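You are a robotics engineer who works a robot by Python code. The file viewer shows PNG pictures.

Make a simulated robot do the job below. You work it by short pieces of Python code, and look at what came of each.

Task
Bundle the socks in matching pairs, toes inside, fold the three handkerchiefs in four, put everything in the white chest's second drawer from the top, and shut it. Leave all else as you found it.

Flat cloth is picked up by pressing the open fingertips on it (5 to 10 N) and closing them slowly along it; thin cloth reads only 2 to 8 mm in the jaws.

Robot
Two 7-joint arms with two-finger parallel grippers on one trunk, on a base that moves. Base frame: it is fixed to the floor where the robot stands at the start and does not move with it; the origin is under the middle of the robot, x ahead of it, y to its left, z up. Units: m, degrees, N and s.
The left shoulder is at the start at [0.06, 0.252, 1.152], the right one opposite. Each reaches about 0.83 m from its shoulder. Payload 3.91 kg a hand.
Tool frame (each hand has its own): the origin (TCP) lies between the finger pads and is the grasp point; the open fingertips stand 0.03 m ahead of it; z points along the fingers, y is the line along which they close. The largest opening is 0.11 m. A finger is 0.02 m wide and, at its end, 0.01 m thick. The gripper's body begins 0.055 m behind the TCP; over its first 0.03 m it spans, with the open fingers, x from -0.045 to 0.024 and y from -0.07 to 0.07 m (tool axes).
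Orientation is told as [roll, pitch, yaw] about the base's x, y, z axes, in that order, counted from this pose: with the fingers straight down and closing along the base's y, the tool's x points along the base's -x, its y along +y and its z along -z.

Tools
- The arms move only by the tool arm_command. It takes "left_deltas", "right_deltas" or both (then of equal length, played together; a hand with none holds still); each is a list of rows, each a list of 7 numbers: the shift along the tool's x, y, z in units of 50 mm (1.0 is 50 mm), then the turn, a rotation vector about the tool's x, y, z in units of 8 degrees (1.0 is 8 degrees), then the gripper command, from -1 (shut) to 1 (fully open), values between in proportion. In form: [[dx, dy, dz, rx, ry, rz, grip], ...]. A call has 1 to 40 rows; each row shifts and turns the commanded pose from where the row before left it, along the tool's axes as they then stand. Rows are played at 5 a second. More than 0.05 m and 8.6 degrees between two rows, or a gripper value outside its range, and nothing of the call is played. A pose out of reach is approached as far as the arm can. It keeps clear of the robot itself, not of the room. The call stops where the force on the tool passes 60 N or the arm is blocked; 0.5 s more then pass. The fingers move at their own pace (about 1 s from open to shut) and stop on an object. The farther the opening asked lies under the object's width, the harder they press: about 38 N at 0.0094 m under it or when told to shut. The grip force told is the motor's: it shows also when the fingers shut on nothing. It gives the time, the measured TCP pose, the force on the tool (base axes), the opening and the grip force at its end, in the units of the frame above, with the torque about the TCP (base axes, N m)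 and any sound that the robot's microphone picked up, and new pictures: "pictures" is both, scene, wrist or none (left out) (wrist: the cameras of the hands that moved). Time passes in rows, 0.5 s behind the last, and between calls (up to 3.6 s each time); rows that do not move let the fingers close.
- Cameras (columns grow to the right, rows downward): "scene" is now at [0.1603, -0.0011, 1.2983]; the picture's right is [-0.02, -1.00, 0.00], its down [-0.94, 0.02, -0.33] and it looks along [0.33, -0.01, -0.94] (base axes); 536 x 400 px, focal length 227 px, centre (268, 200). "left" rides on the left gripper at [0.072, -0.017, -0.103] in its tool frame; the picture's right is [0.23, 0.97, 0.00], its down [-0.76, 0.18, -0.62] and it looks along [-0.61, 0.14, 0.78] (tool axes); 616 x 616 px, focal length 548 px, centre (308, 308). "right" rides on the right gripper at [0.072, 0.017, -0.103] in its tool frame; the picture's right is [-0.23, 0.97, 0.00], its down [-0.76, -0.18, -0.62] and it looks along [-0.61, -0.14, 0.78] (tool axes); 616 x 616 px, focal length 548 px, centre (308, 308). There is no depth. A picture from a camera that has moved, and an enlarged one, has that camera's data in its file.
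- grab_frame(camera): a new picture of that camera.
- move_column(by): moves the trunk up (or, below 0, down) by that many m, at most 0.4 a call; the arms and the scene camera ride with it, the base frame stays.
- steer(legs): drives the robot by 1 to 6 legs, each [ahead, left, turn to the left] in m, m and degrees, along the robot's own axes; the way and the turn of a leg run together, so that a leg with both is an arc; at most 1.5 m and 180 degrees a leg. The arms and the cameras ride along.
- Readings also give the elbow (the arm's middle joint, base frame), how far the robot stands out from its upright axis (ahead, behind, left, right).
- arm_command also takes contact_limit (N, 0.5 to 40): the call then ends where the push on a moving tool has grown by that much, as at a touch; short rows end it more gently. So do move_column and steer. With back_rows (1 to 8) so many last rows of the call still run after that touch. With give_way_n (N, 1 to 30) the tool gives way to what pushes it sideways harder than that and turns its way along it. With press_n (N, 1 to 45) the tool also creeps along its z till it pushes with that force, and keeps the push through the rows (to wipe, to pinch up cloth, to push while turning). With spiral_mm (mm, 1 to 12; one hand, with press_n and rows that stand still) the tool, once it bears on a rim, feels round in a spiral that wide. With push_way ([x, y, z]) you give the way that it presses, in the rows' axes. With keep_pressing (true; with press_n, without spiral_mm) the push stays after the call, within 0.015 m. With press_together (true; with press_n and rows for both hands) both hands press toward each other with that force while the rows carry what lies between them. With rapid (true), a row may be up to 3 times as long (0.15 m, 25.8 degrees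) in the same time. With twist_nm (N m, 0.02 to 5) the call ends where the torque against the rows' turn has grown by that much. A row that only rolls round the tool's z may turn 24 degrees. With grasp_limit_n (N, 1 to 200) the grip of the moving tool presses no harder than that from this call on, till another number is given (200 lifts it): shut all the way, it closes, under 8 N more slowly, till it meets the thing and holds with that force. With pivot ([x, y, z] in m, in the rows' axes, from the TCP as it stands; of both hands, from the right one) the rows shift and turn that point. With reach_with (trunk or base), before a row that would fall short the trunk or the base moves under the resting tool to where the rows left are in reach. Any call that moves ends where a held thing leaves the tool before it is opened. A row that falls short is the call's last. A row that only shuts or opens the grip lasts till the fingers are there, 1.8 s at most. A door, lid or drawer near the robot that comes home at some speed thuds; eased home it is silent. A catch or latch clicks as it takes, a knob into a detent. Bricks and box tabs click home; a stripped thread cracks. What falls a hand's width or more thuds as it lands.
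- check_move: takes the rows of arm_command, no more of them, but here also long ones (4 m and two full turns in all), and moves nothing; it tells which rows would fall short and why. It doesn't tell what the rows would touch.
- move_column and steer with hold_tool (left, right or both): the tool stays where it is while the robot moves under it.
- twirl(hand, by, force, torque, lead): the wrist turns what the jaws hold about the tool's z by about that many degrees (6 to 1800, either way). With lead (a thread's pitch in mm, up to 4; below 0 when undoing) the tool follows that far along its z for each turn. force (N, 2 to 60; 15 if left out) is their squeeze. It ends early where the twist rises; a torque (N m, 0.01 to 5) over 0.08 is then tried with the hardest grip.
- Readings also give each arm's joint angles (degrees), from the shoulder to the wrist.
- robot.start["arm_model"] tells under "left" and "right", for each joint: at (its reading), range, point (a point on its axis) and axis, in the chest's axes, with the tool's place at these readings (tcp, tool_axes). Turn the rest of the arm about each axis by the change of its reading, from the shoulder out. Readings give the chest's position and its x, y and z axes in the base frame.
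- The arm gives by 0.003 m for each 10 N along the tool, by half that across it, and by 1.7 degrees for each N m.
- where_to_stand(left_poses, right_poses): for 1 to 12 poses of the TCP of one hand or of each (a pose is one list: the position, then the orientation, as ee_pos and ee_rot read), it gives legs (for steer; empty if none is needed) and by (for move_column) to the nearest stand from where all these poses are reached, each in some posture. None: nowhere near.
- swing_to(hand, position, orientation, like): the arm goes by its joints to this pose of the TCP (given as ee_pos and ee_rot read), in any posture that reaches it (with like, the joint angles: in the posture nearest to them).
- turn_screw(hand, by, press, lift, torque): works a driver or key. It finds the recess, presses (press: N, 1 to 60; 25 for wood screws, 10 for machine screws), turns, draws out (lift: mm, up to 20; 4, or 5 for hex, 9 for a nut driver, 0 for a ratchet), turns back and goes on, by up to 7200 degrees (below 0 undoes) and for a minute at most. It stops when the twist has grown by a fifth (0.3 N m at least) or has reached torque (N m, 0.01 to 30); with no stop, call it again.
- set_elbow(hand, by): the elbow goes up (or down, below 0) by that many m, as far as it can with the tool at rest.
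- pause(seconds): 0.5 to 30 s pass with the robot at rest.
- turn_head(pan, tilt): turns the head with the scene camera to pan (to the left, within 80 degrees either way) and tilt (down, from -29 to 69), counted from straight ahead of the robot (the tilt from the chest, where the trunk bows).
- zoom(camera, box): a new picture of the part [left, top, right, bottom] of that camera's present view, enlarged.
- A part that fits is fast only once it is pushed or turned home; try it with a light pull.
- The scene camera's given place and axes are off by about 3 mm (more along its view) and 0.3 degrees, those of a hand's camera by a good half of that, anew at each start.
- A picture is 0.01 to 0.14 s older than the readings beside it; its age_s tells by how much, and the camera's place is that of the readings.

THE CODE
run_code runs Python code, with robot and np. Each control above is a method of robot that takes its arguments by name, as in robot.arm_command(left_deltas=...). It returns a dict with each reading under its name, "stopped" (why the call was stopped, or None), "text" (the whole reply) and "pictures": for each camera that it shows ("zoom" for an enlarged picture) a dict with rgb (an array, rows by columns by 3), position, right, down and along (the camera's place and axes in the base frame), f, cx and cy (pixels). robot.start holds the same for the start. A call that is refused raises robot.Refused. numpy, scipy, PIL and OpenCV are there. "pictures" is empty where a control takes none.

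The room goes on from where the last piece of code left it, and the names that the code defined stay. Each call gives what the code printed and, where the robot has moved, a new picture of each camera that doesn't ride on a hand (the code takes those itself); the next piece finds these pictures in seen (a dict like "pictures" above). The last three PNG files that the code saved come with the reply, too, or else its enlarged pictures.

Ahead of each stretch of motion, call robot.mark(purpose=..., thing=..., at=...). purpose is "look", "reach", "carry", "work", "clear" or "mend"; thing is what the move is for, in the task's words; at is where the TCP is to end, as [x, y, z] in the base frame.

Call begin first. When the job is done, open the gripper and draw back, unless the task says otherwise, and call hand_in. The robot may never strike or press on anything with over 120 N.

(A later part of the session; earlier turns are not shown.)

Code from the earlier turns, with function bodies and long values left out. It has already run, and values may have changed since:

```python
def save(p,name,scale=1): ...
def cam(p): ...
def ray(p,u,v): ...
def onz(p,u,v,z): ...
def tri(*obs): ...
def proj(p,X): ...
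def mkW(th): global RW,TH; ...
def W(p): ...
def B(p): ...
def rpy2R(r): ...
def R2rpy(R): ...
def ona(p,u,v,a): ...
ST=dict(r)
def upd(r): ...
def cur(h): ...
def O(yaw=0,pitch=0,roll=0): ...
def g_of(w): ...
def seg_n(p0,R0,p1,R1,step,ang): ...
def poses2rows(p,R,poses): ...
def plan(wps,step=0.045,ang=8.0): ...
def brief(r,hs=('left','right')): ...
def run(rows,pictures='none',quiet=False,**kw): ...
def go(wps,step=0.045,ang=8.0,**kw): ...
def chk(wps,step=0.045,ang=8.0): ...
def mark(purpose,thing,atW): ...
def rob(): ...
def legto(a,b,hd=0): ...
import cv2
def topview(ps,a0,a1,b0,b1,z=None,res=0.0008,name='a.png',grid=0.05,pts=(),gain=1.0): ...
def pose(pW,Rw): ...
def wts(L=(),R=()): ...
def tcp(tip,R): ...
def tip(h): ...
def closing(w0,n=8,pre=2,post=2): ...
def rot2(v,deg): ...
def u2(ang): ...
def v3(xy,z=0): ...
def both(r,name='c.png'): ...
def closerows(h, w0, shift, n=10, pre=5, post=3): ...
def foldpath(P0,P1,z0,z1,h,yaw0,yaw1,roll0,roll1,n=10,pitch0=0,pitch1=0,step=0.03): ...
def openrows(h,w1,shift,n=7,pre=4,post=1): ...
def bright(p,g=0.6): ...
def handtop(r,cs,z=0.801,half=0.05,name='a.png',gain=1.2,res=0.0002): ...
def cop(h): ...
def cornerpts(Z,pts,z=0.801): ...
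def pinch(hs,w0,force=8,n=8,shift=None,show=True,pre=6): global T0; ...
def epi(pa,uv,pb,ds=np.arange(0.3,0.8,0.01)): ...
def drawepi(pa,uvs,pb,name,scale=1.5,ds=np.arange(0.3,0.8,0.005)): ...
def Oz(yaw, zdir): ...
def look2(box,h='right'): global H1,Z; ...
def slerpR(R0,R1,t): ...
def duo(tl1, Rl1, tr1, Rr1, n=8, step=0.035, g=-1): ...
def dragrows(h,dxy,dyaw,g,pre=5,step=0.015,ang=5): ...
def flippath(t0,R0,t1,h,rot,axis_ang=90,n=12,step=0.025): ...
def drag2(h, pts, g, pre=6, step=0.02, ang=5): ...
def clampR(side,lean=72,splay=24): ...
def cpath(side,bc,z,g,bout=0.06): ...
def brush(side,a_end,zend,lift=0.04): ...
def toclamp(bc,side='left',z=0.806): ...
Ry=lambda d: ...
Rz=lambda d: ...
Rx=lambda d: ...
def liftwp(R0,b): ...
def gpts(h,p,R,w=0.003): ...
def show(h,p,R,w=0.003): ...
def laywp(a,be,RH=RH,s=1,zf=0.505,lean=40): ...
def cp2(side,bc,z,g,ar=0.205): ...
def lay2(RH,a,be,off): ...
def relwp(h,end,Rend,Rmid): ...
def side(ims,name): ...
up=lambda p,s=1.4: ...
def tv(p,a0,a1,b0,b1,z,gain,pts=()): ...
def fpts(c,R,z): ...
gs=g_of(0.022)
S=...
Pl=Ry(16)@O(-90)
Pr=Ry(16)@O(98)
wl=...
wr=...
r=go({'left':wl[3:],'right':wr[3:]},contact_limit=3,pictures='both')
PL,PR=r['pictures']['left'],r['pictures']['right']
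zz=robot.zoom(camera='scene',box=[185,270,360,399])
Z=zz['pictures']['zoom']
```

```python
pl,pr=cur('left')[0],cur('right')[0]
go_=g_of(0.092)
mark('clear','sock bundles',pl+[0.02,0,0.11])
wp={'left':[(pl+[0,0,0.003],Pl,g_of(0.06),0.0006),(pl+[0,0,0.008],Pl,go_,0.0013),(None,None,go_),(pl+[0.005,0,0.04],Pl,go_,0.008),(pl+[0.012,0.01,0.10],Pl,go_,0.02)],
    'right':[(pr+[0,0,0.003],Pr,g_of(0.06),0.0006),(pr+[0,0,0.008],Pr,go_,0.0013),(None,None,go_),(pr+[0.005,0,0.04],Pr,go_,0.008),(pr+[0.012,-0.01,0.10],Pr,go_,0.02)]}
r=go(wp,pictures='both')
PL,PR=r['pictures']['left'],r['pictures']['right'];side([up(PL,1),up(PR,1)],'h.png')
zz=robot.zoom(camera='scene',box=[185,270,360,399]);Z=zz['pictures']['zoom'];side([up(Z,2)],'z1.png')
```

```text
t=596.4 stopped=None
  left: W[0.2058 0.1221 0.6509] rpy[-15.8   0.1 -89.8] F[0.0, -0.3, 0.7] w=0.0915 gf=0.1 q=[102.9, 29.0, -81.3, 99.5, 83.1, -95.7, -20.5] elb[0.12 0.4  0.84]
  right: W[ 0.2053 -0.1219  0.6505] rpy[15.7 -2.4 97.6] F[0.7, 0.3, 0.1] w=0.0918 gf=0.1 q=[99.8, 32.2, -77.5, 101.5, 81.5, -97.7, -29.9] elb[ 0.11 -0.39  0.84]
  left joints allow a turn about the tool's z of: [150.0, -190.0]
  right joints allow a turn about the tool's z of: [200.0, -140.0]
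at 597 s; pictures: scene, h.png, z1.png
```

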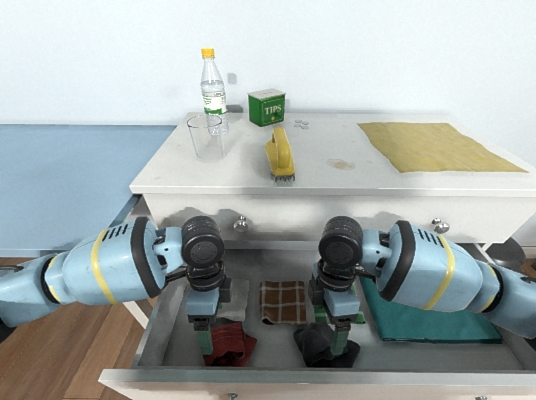

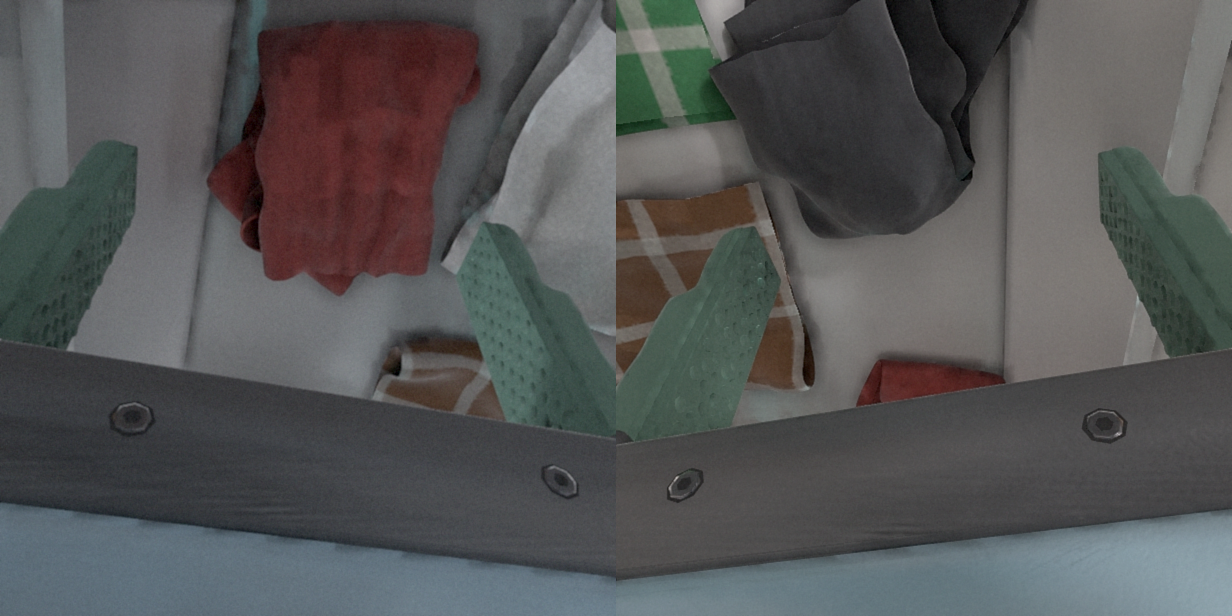

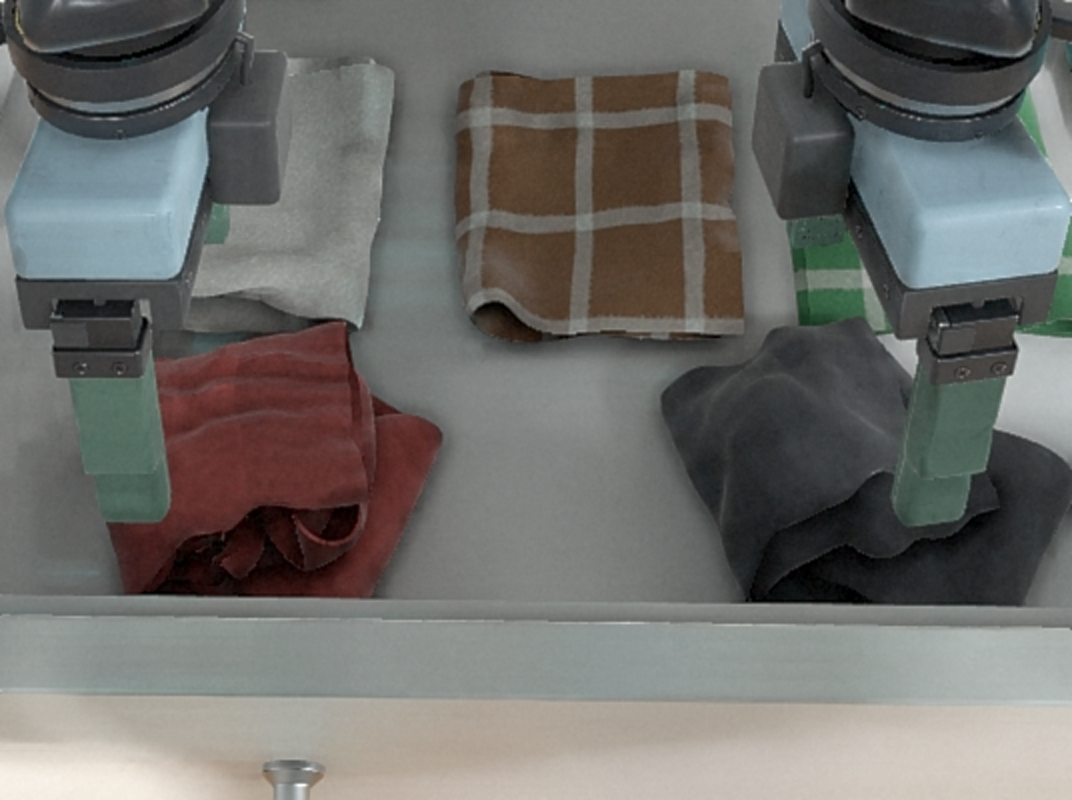

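```python
up2=lambda p,s=1.4,g=0.55:cv2.resize((255*(p['rgb']/255.)**g).astype(np.uint8),None,fx=s,fy=s,interpolation=cv2.INTER_CUBIC)
A1=robot.zoom(camera='scene',box=[192,315,266,370])['pictures']['zoom'];A2=robot.zoom(camera='scene',box=[288,315,368,375])['pictures']['zoom']
side([up2(A1),up2(A2)],'h2.png')
B1=robot.zoom(camera='left',box=[180,0,510,330])['pictures']['zoom'];B2=robot.zoom(camera='right',box=[80,0,420,340])['pictures']['zoom']
side([up2(B1,1.1),up2(B2,1.1)],'h.png')
print(W(tri((PL,427,273),(Z,347/2,323/2))[0]),tri((PL,427,273),(Z,347/2,323/2))[1],W(tri((PL,342,294),(Z,442/2,432/2))[0]),W(tri((PL,266,278),(Z,368/2,503/2))[0]))
print(W(tri((PR,712-616,72),(Z,865/2,322/2))[0]),tri((PR,712-616,72),(Z,865/2,322/2))[1])
```

```text
[0.2403 0.0756 0.5421] [0.0035, 0.0035] [0.2076 0.0357 0.5212] [0.1733 0.0583 0.56  ]
[ 0.2512 -0.1424  0.51  ] [0.0001, 0.0001]
at 597 s; pictures: h2.png, h.png
```

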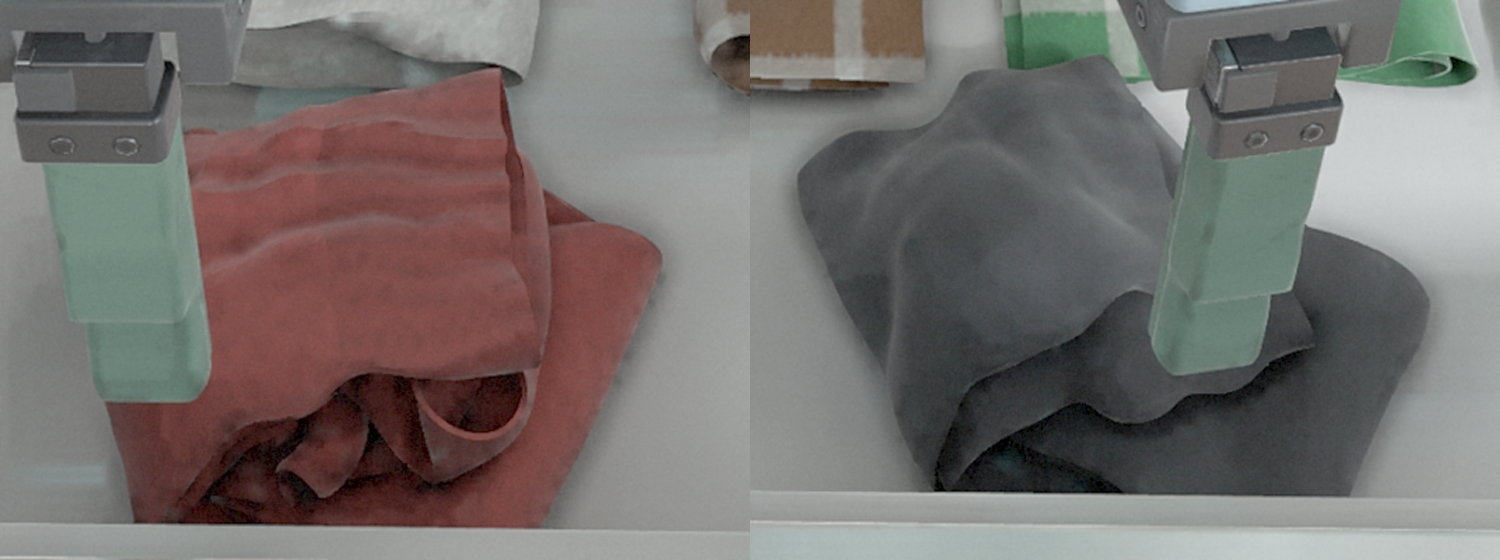

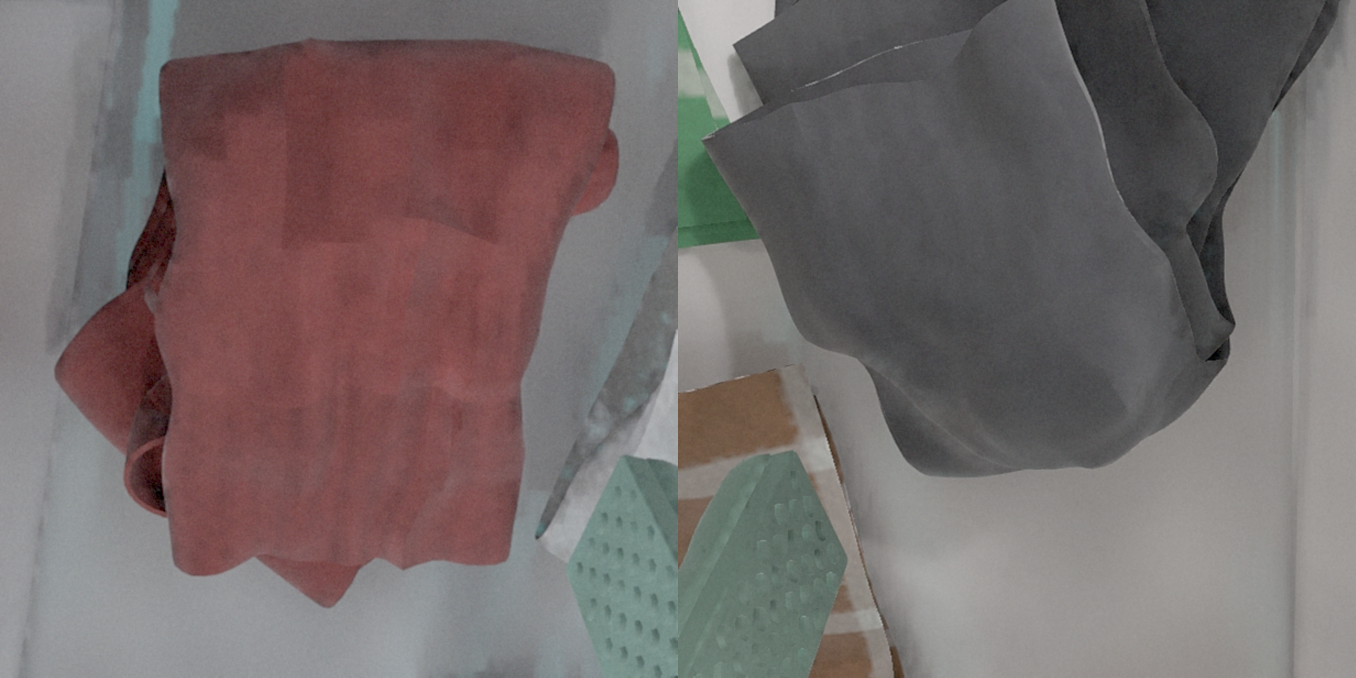

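```python
bp=-0.355
Ra,Rb,Rc=Ry(6)@O(75),O(15,-6),O(0,-20)
wr=[(tcp([0.185,-0.19,0.725],Ra),Ra,g_of(0.06),0.04),(tcp([0.07,bp,0.70],Rb),Rb,-0.9,0.04),(tcp([0.068,bp,0.605],Rc),Rc,-0.9,0.03)]
La,Lb=Ry(8)@O(-90),O(-85)
wl=[(tcp([0.195,0.16,0.725],La),La,g_of(0.092),0.04),(tcp([0.17,0.27,0.76],Lb),Lb,1.0,0.04),(None,None,1.0)]
Rd,Re_=O(0,-38),O(0,-52)
push=[(tcp([0.088,bp,0.605],Rc),Rc,-0.9,0.005),(tcp([0.22,bp,0.60],Rd),Rd,-0.9,0.014),(tcp([0.36,bp,0.595],Re_),Re_,-0.9,0.014)]
show('right',*wr[-1][:2]);show('right',tcp([0.39,bp,0.595],Re_),Re_)
c=chk({'left':wl,'right':wr});c2=chk({'right':wr+[(p,R,g) for p,R,g,s in push]})
if 'every row' in c['text'] and 'every row' in c2['text']:
    mark('reach','second drawer',wr[-1][0])
    r=go({'left':wl,'right':wr})
    zz=robot.zoom(camera='scene',box=[160,220,400,399]);Z=zz['pictures']['zoom'];side([up(Z,2)],'z1.png')
    A1=robot.zoom(camera='scene',box=[192,315,266,370])['pictures']['zoom'];A2=robot.zoom(camera='scene',box=[288,315,368,375])['pictures']['zoom']
    side([up2(A1),up2(A2)],'h2.png')
```

```text
fing [ 0.033 -0.376  0.602] [ 0.077 -0.333  0.675]
   body [ 0.006 -0.425  0.677] [ 0.081 -0.285  0.728]
   cam [-0.085 -0.368  0.672] [-0.017 -0.308  0.738]
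   wrist [-0.076 -0.409  0.737] [ 0.064 -0.3    0.877]
   fing [ 0.327 -0.376  0.587] [ 0.396 -0.333  0.648]
   body [ 0.285 -0.425  0.628] [ 0.351 -0.285  0.701]
   cam [ 0.199 -0.368  0.58 ] [ 0.273 -0.308  0.654]
   wrist [ 0.143 -0.409  0.65 ] [ 0.297 -0.3    0.804]
right hand would fall short: row 11, 12, 13, 14, 15, 16 (row 11: joint 4 at its end (1 is at the shoulder); short by 0.014 m and 4.0 degrees; the last pose is in reach with the trunk moved by 0.05 m; with reach_with the robot looks for a place from which the rows are in reach)
right hand would fall short: row 11, 12, 13, 14, 15, 16 (row 11: joint 4 at its end (1 is at the shoulder); short by 0.014 m and 4.0 degrees; another posture of the arm reaches the last pose; with reach_with the robot looks for a place from which the rows are in reach)
at 597 s; pictures: scene
```

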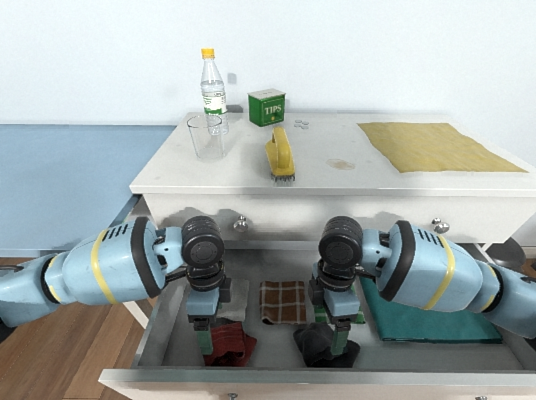

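```python
bp=-0.465
wr=[(tcp([0.185,-0.23,0.725],Ra),Ra,g_of(0.06),0.04),(tcp([0.07,bp,0.70],Rb),Rb,-0.9,0.045),(tcp([0.068,bp,0.605],Rc),Rc,-0.9,0.03)]
push=[(tcp([0.09,bp,0.605],Rc),Rc,-0.9,0.005),(tcp([0.22,bp,0.60],Rd),Rd,-0.9,0.014),(tcp([0.36,bp,0.595],Re_),Re_,-0.9,0.014)]
c=chk({'left':wl,'right':wr});c2=chk({'right':wr+[(p,R,g) for p,R,g,s in push]})
if 'every row' in c['text'] and 'every row' in c2['text']:
    mark('reach','second drawer',wr[-1][0])
    r=go({'left':wl,'right':wr})
    zz=robot.zoom(camera='scene',box=[160,220,400,399]);Z=zz['pictures']['zoom'];side([up(Z,2)],'z1.png')
    A1=robot.zoom(camera='scene',box=[192,315,266,370])['pictures']['zoom'];A2=robot.zoom(camera='scene',box=[288,315,368,375])['pictures']['zoom']
    side([up2(A1),up2(A2)],'h2.png')
```

```text
every row is in reach
every row is in reach
t=600.3 stopped=None
  left: W[0.1701 0.2697 0.7894] rpy[ -0.2   0.1 -85.2] F[0.2, 0.0, 0.6] w=0.1075 gf=0.1 q=[111.0, 60.0, -68.8, 129.0, 88.1, -100.7, -18.2] elb[0.02 0.54 0.92]
  right: W[ 0.0585 -0.4653  0.6328] rpy[  0.3 -20.1   0.1] F[0.3, 0.2, -0.2] w=0.0057 gf=0.1 q=[91.0, 108.4, -98.0, 133.0, 48.0, -35.8, 45.5] elb[-0.22 -0.57  1.01]
  left joints allow a turn about the tool's z of: [150.0, -190.0]
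  right joints allow a turn about the tool's z of: [160.0, -350.0]
at 600 s; pictures: scene, z1.png, h2.png
```

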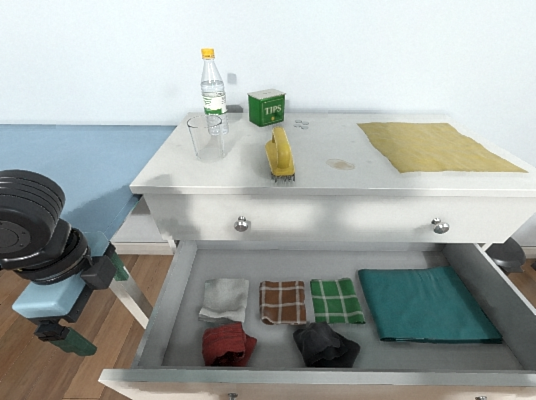

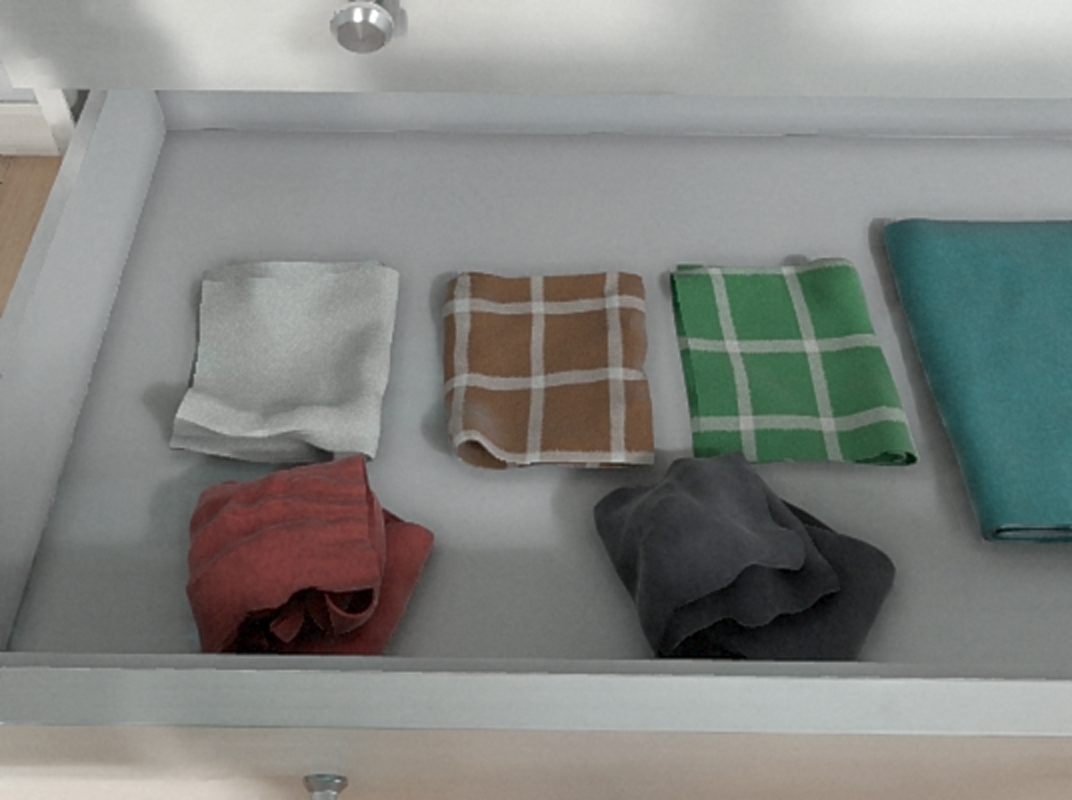

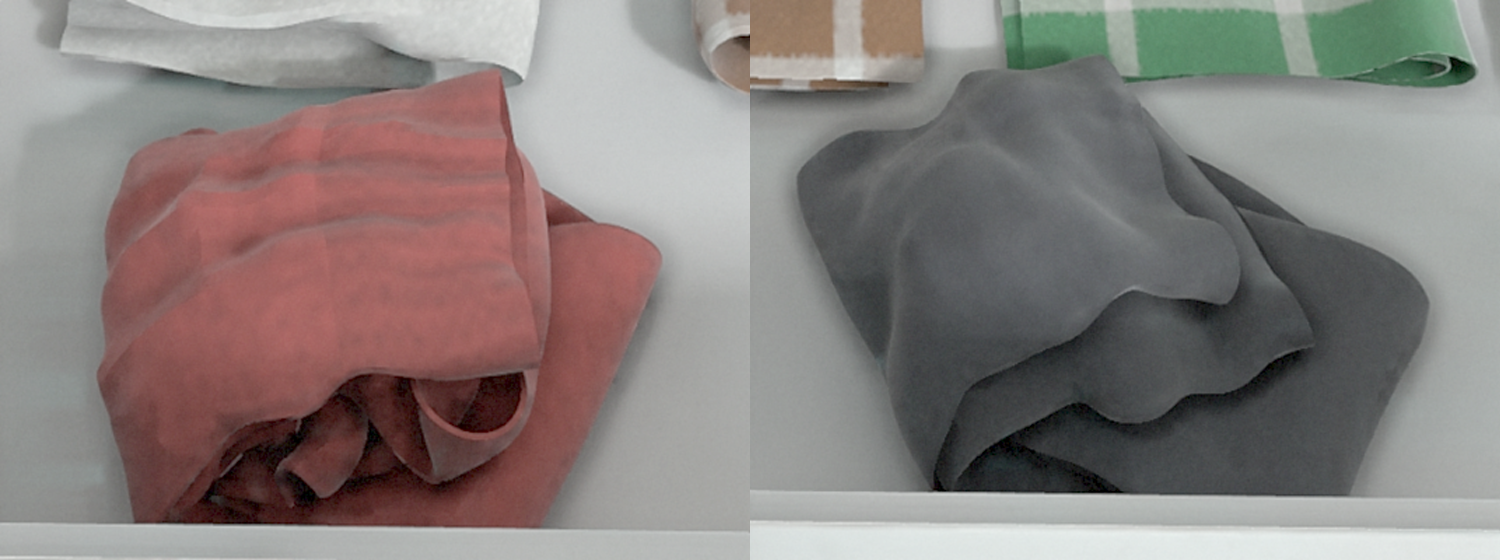

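```python
mark('work','second drawer',tcp([0.39,bp,0.595],Re_))
r=go({'right':push})
print(tip('right'))
if not r['stopped'] and np.linalg.norm(ST['right_ft_force'])<20:
    r=go({'right':[(tcp([0.402,bp,0.595],Re_),Re_,-0.9,0.003)]},contact_limit=12,pictures='both')
    print(r['text'][:400]);print(tip('right'))
    save(r['pictures']['right'],'r.png',1)
zz=robot.zoom(camera='scene',box=[100,170,536,400]);Z=zz['pictures']['zoom'];save(Z,'z1.png',2)
```

```text
t=605.5 stopped=None
  right: W[ 0.3357 -0.4655  0.6132] rpy[ -0.6 -51.8   0.5] F[-1.6, -0.5, -0.7] w=0.0057 gf=0.0 q=[94.1, 74.1, -91.7, 96.4, 8.3, -23.0, 82.7] elb[-0.05 -0.55  0.9 ]
  right joints allow a turn about the tool's z of: [310.0, -300.0]
[ 0.3593 -0.4656  0.5946]
t=609.0 stopped=stopped in row 15 (right hand): the force on the tool changed by as much as was asked; the commanded pose now lies on the row's line, as far along as the tool got
  right: W[ 0.369  -0.4656  0.6141] rpy[  0.1 -51.8  -0.1] F[-3.7, -1.5, 1.2] w=0.0057 gf=0.5 q=[98.1, 69.5, -93.7, 89.6, 15.3, -20.8, 77.2] elb[-0.03 -0.54  0.9 ]
  right joints allow a turn about the tool's z of: [310.0, -300.0]
  heard: click
  stopped in row 15 (right hand): the force on the tool changed by as much as was asked; the commanded pose now lies on the row's line, as far along as the tool got
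clock: 609.0
left_ee_pos: [0.0847, 0.3075, 0.7895]
left_ee_rot: [-0.2, 0.1, -68.4]
left_ft_force: [0.2, -0.1, 0.7]
left_torque: [0.04, 0.03, -0.01]
left_width: 0.1075
left_gripper_force: 0.1
left_joint angles: [111.1, 60.0, -68.7, 129.0, 88.2, -100.7, -18.2]
left_elbow: [-0.131, 0.52, 0.9239]
right_ee_pos: [0.4878, -0.3391, 0.6141]
right_ee_rot: [0.1, -51.8, 16.7]
right_ft_force: [-3.7, -1.5, 1.2]
[ 0.3925 -0.4656  0.5955]
at 609 s; pictures: scene, r.png, z1.png
```

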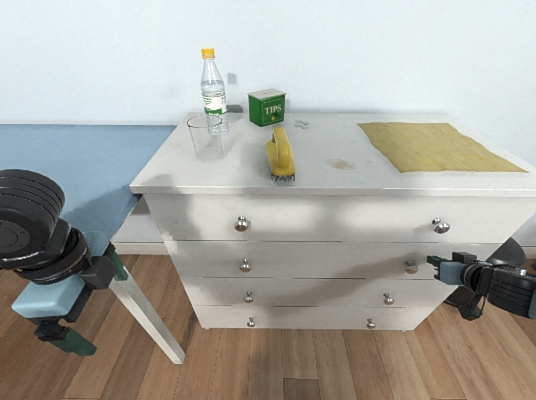

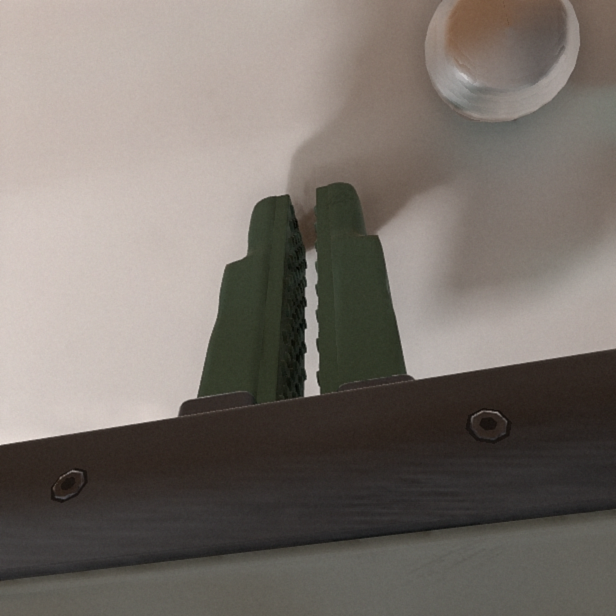

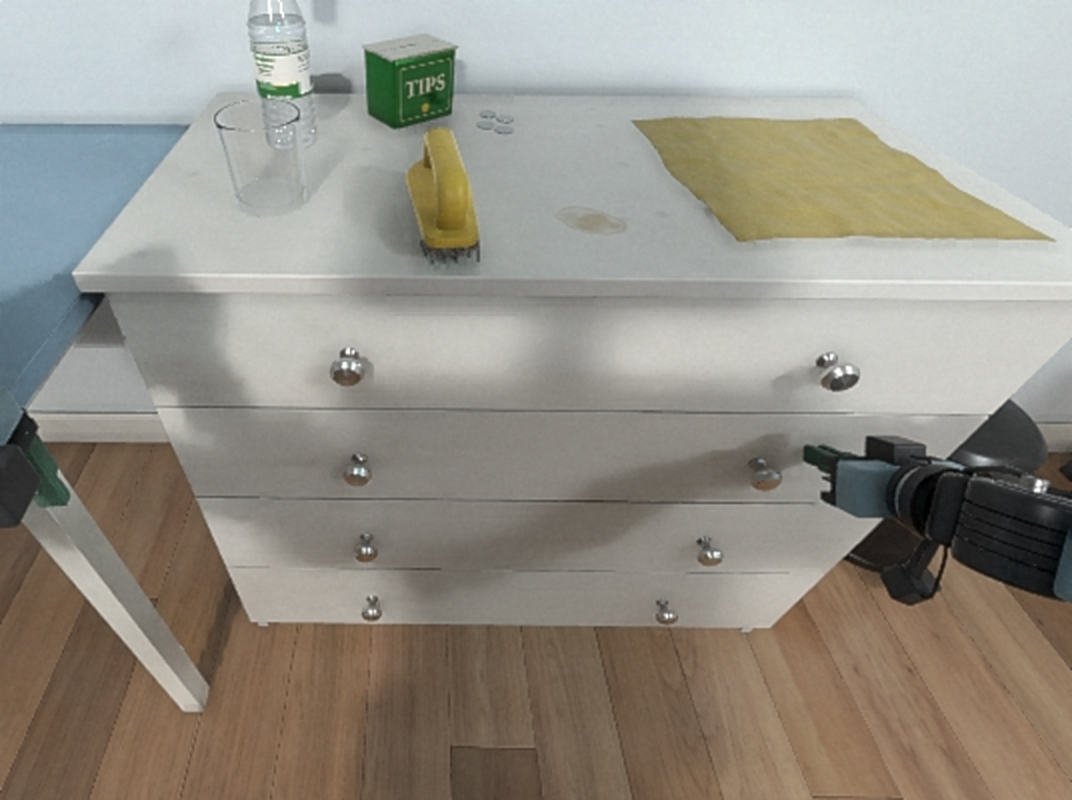

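```python
Rf=O(0,-40)
wp={'right':[(tcp([0.35,bp,0.615],Re_),Re_,-0.5,0.025),(tcp([0.21,-0.44,0.68],Rf),Rf,1.0,0.04)]}
c=chk(wp)
if 'every row' in c['text']:
    mark('clear','second drawer',wp['right'][-1][0])
    r=go(wp)
Z=robot.zoom(camera='scene',box=[135,205,285,317])['pictures']['zoom'];save(Z,'z1.png',2)
Z2=robot.zoom(camera='scene',box=[370,205,520,317])['pictures']['zoom'];save(Z2,'z2.png',2)
```

```text
every row is in reach
t=610.7 stopped=None
  right: W[ 0.1912 -0.4397  0.7021] rpy[ -0.1 -40.2   0.1] F[0.3, 0.3, -0.7] w=0.1096 gf=0.0 q=[96.7, 99.1, -87.8, 130.9, 36.3, -37.7, 60.3] elb[-0.17 -0.58  0.98]
  right joints allow a turn about the tool's z of: [120.0, -240.0]
at 611 s; pictures: scene, z1.png, z2.png
```

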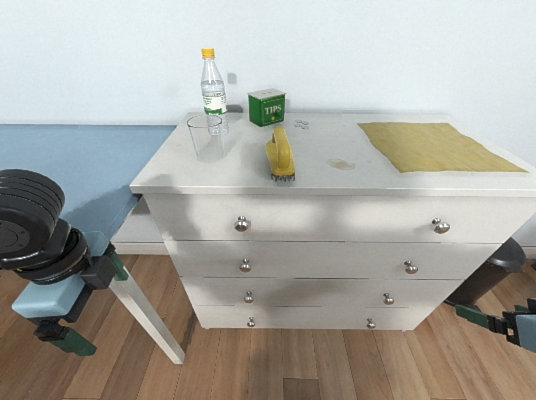

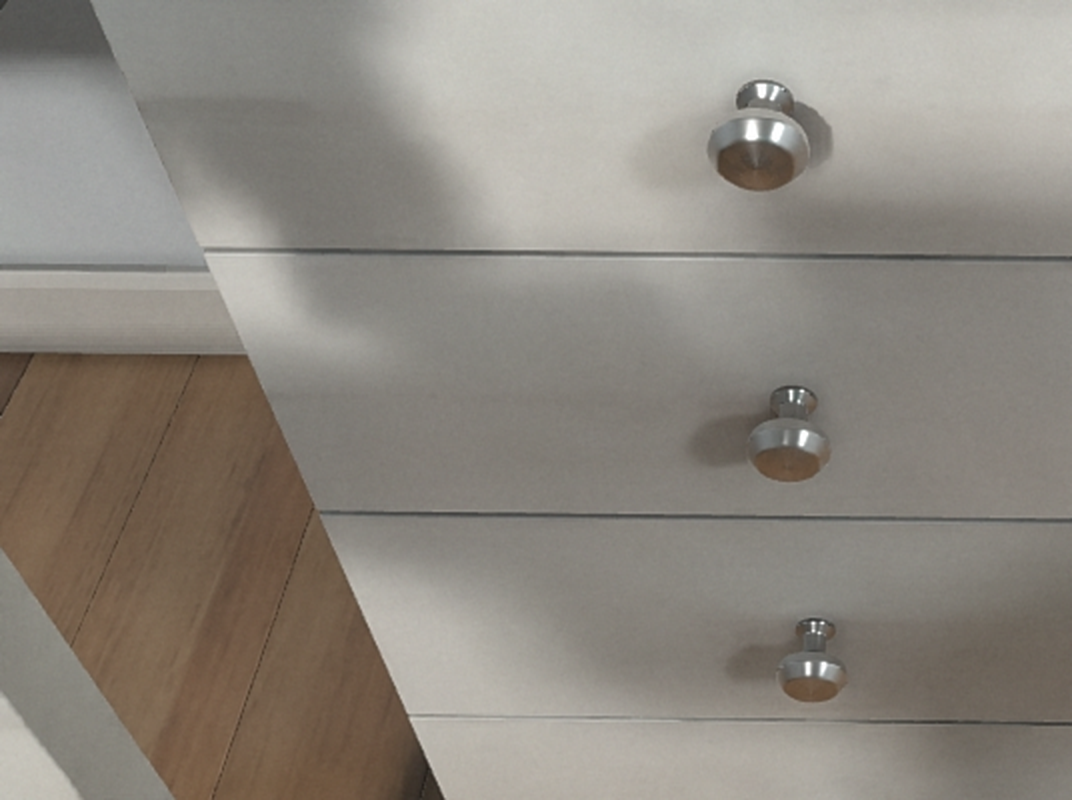

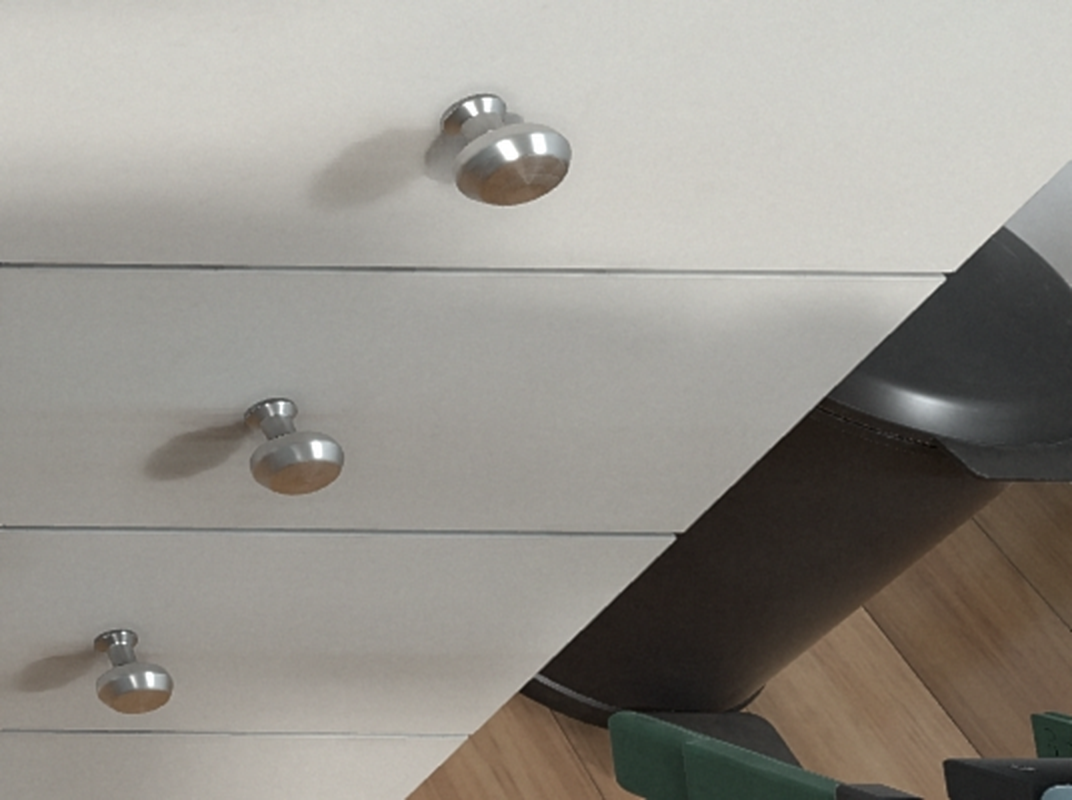

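Request:
hand_in()

```text
Handed in.
```

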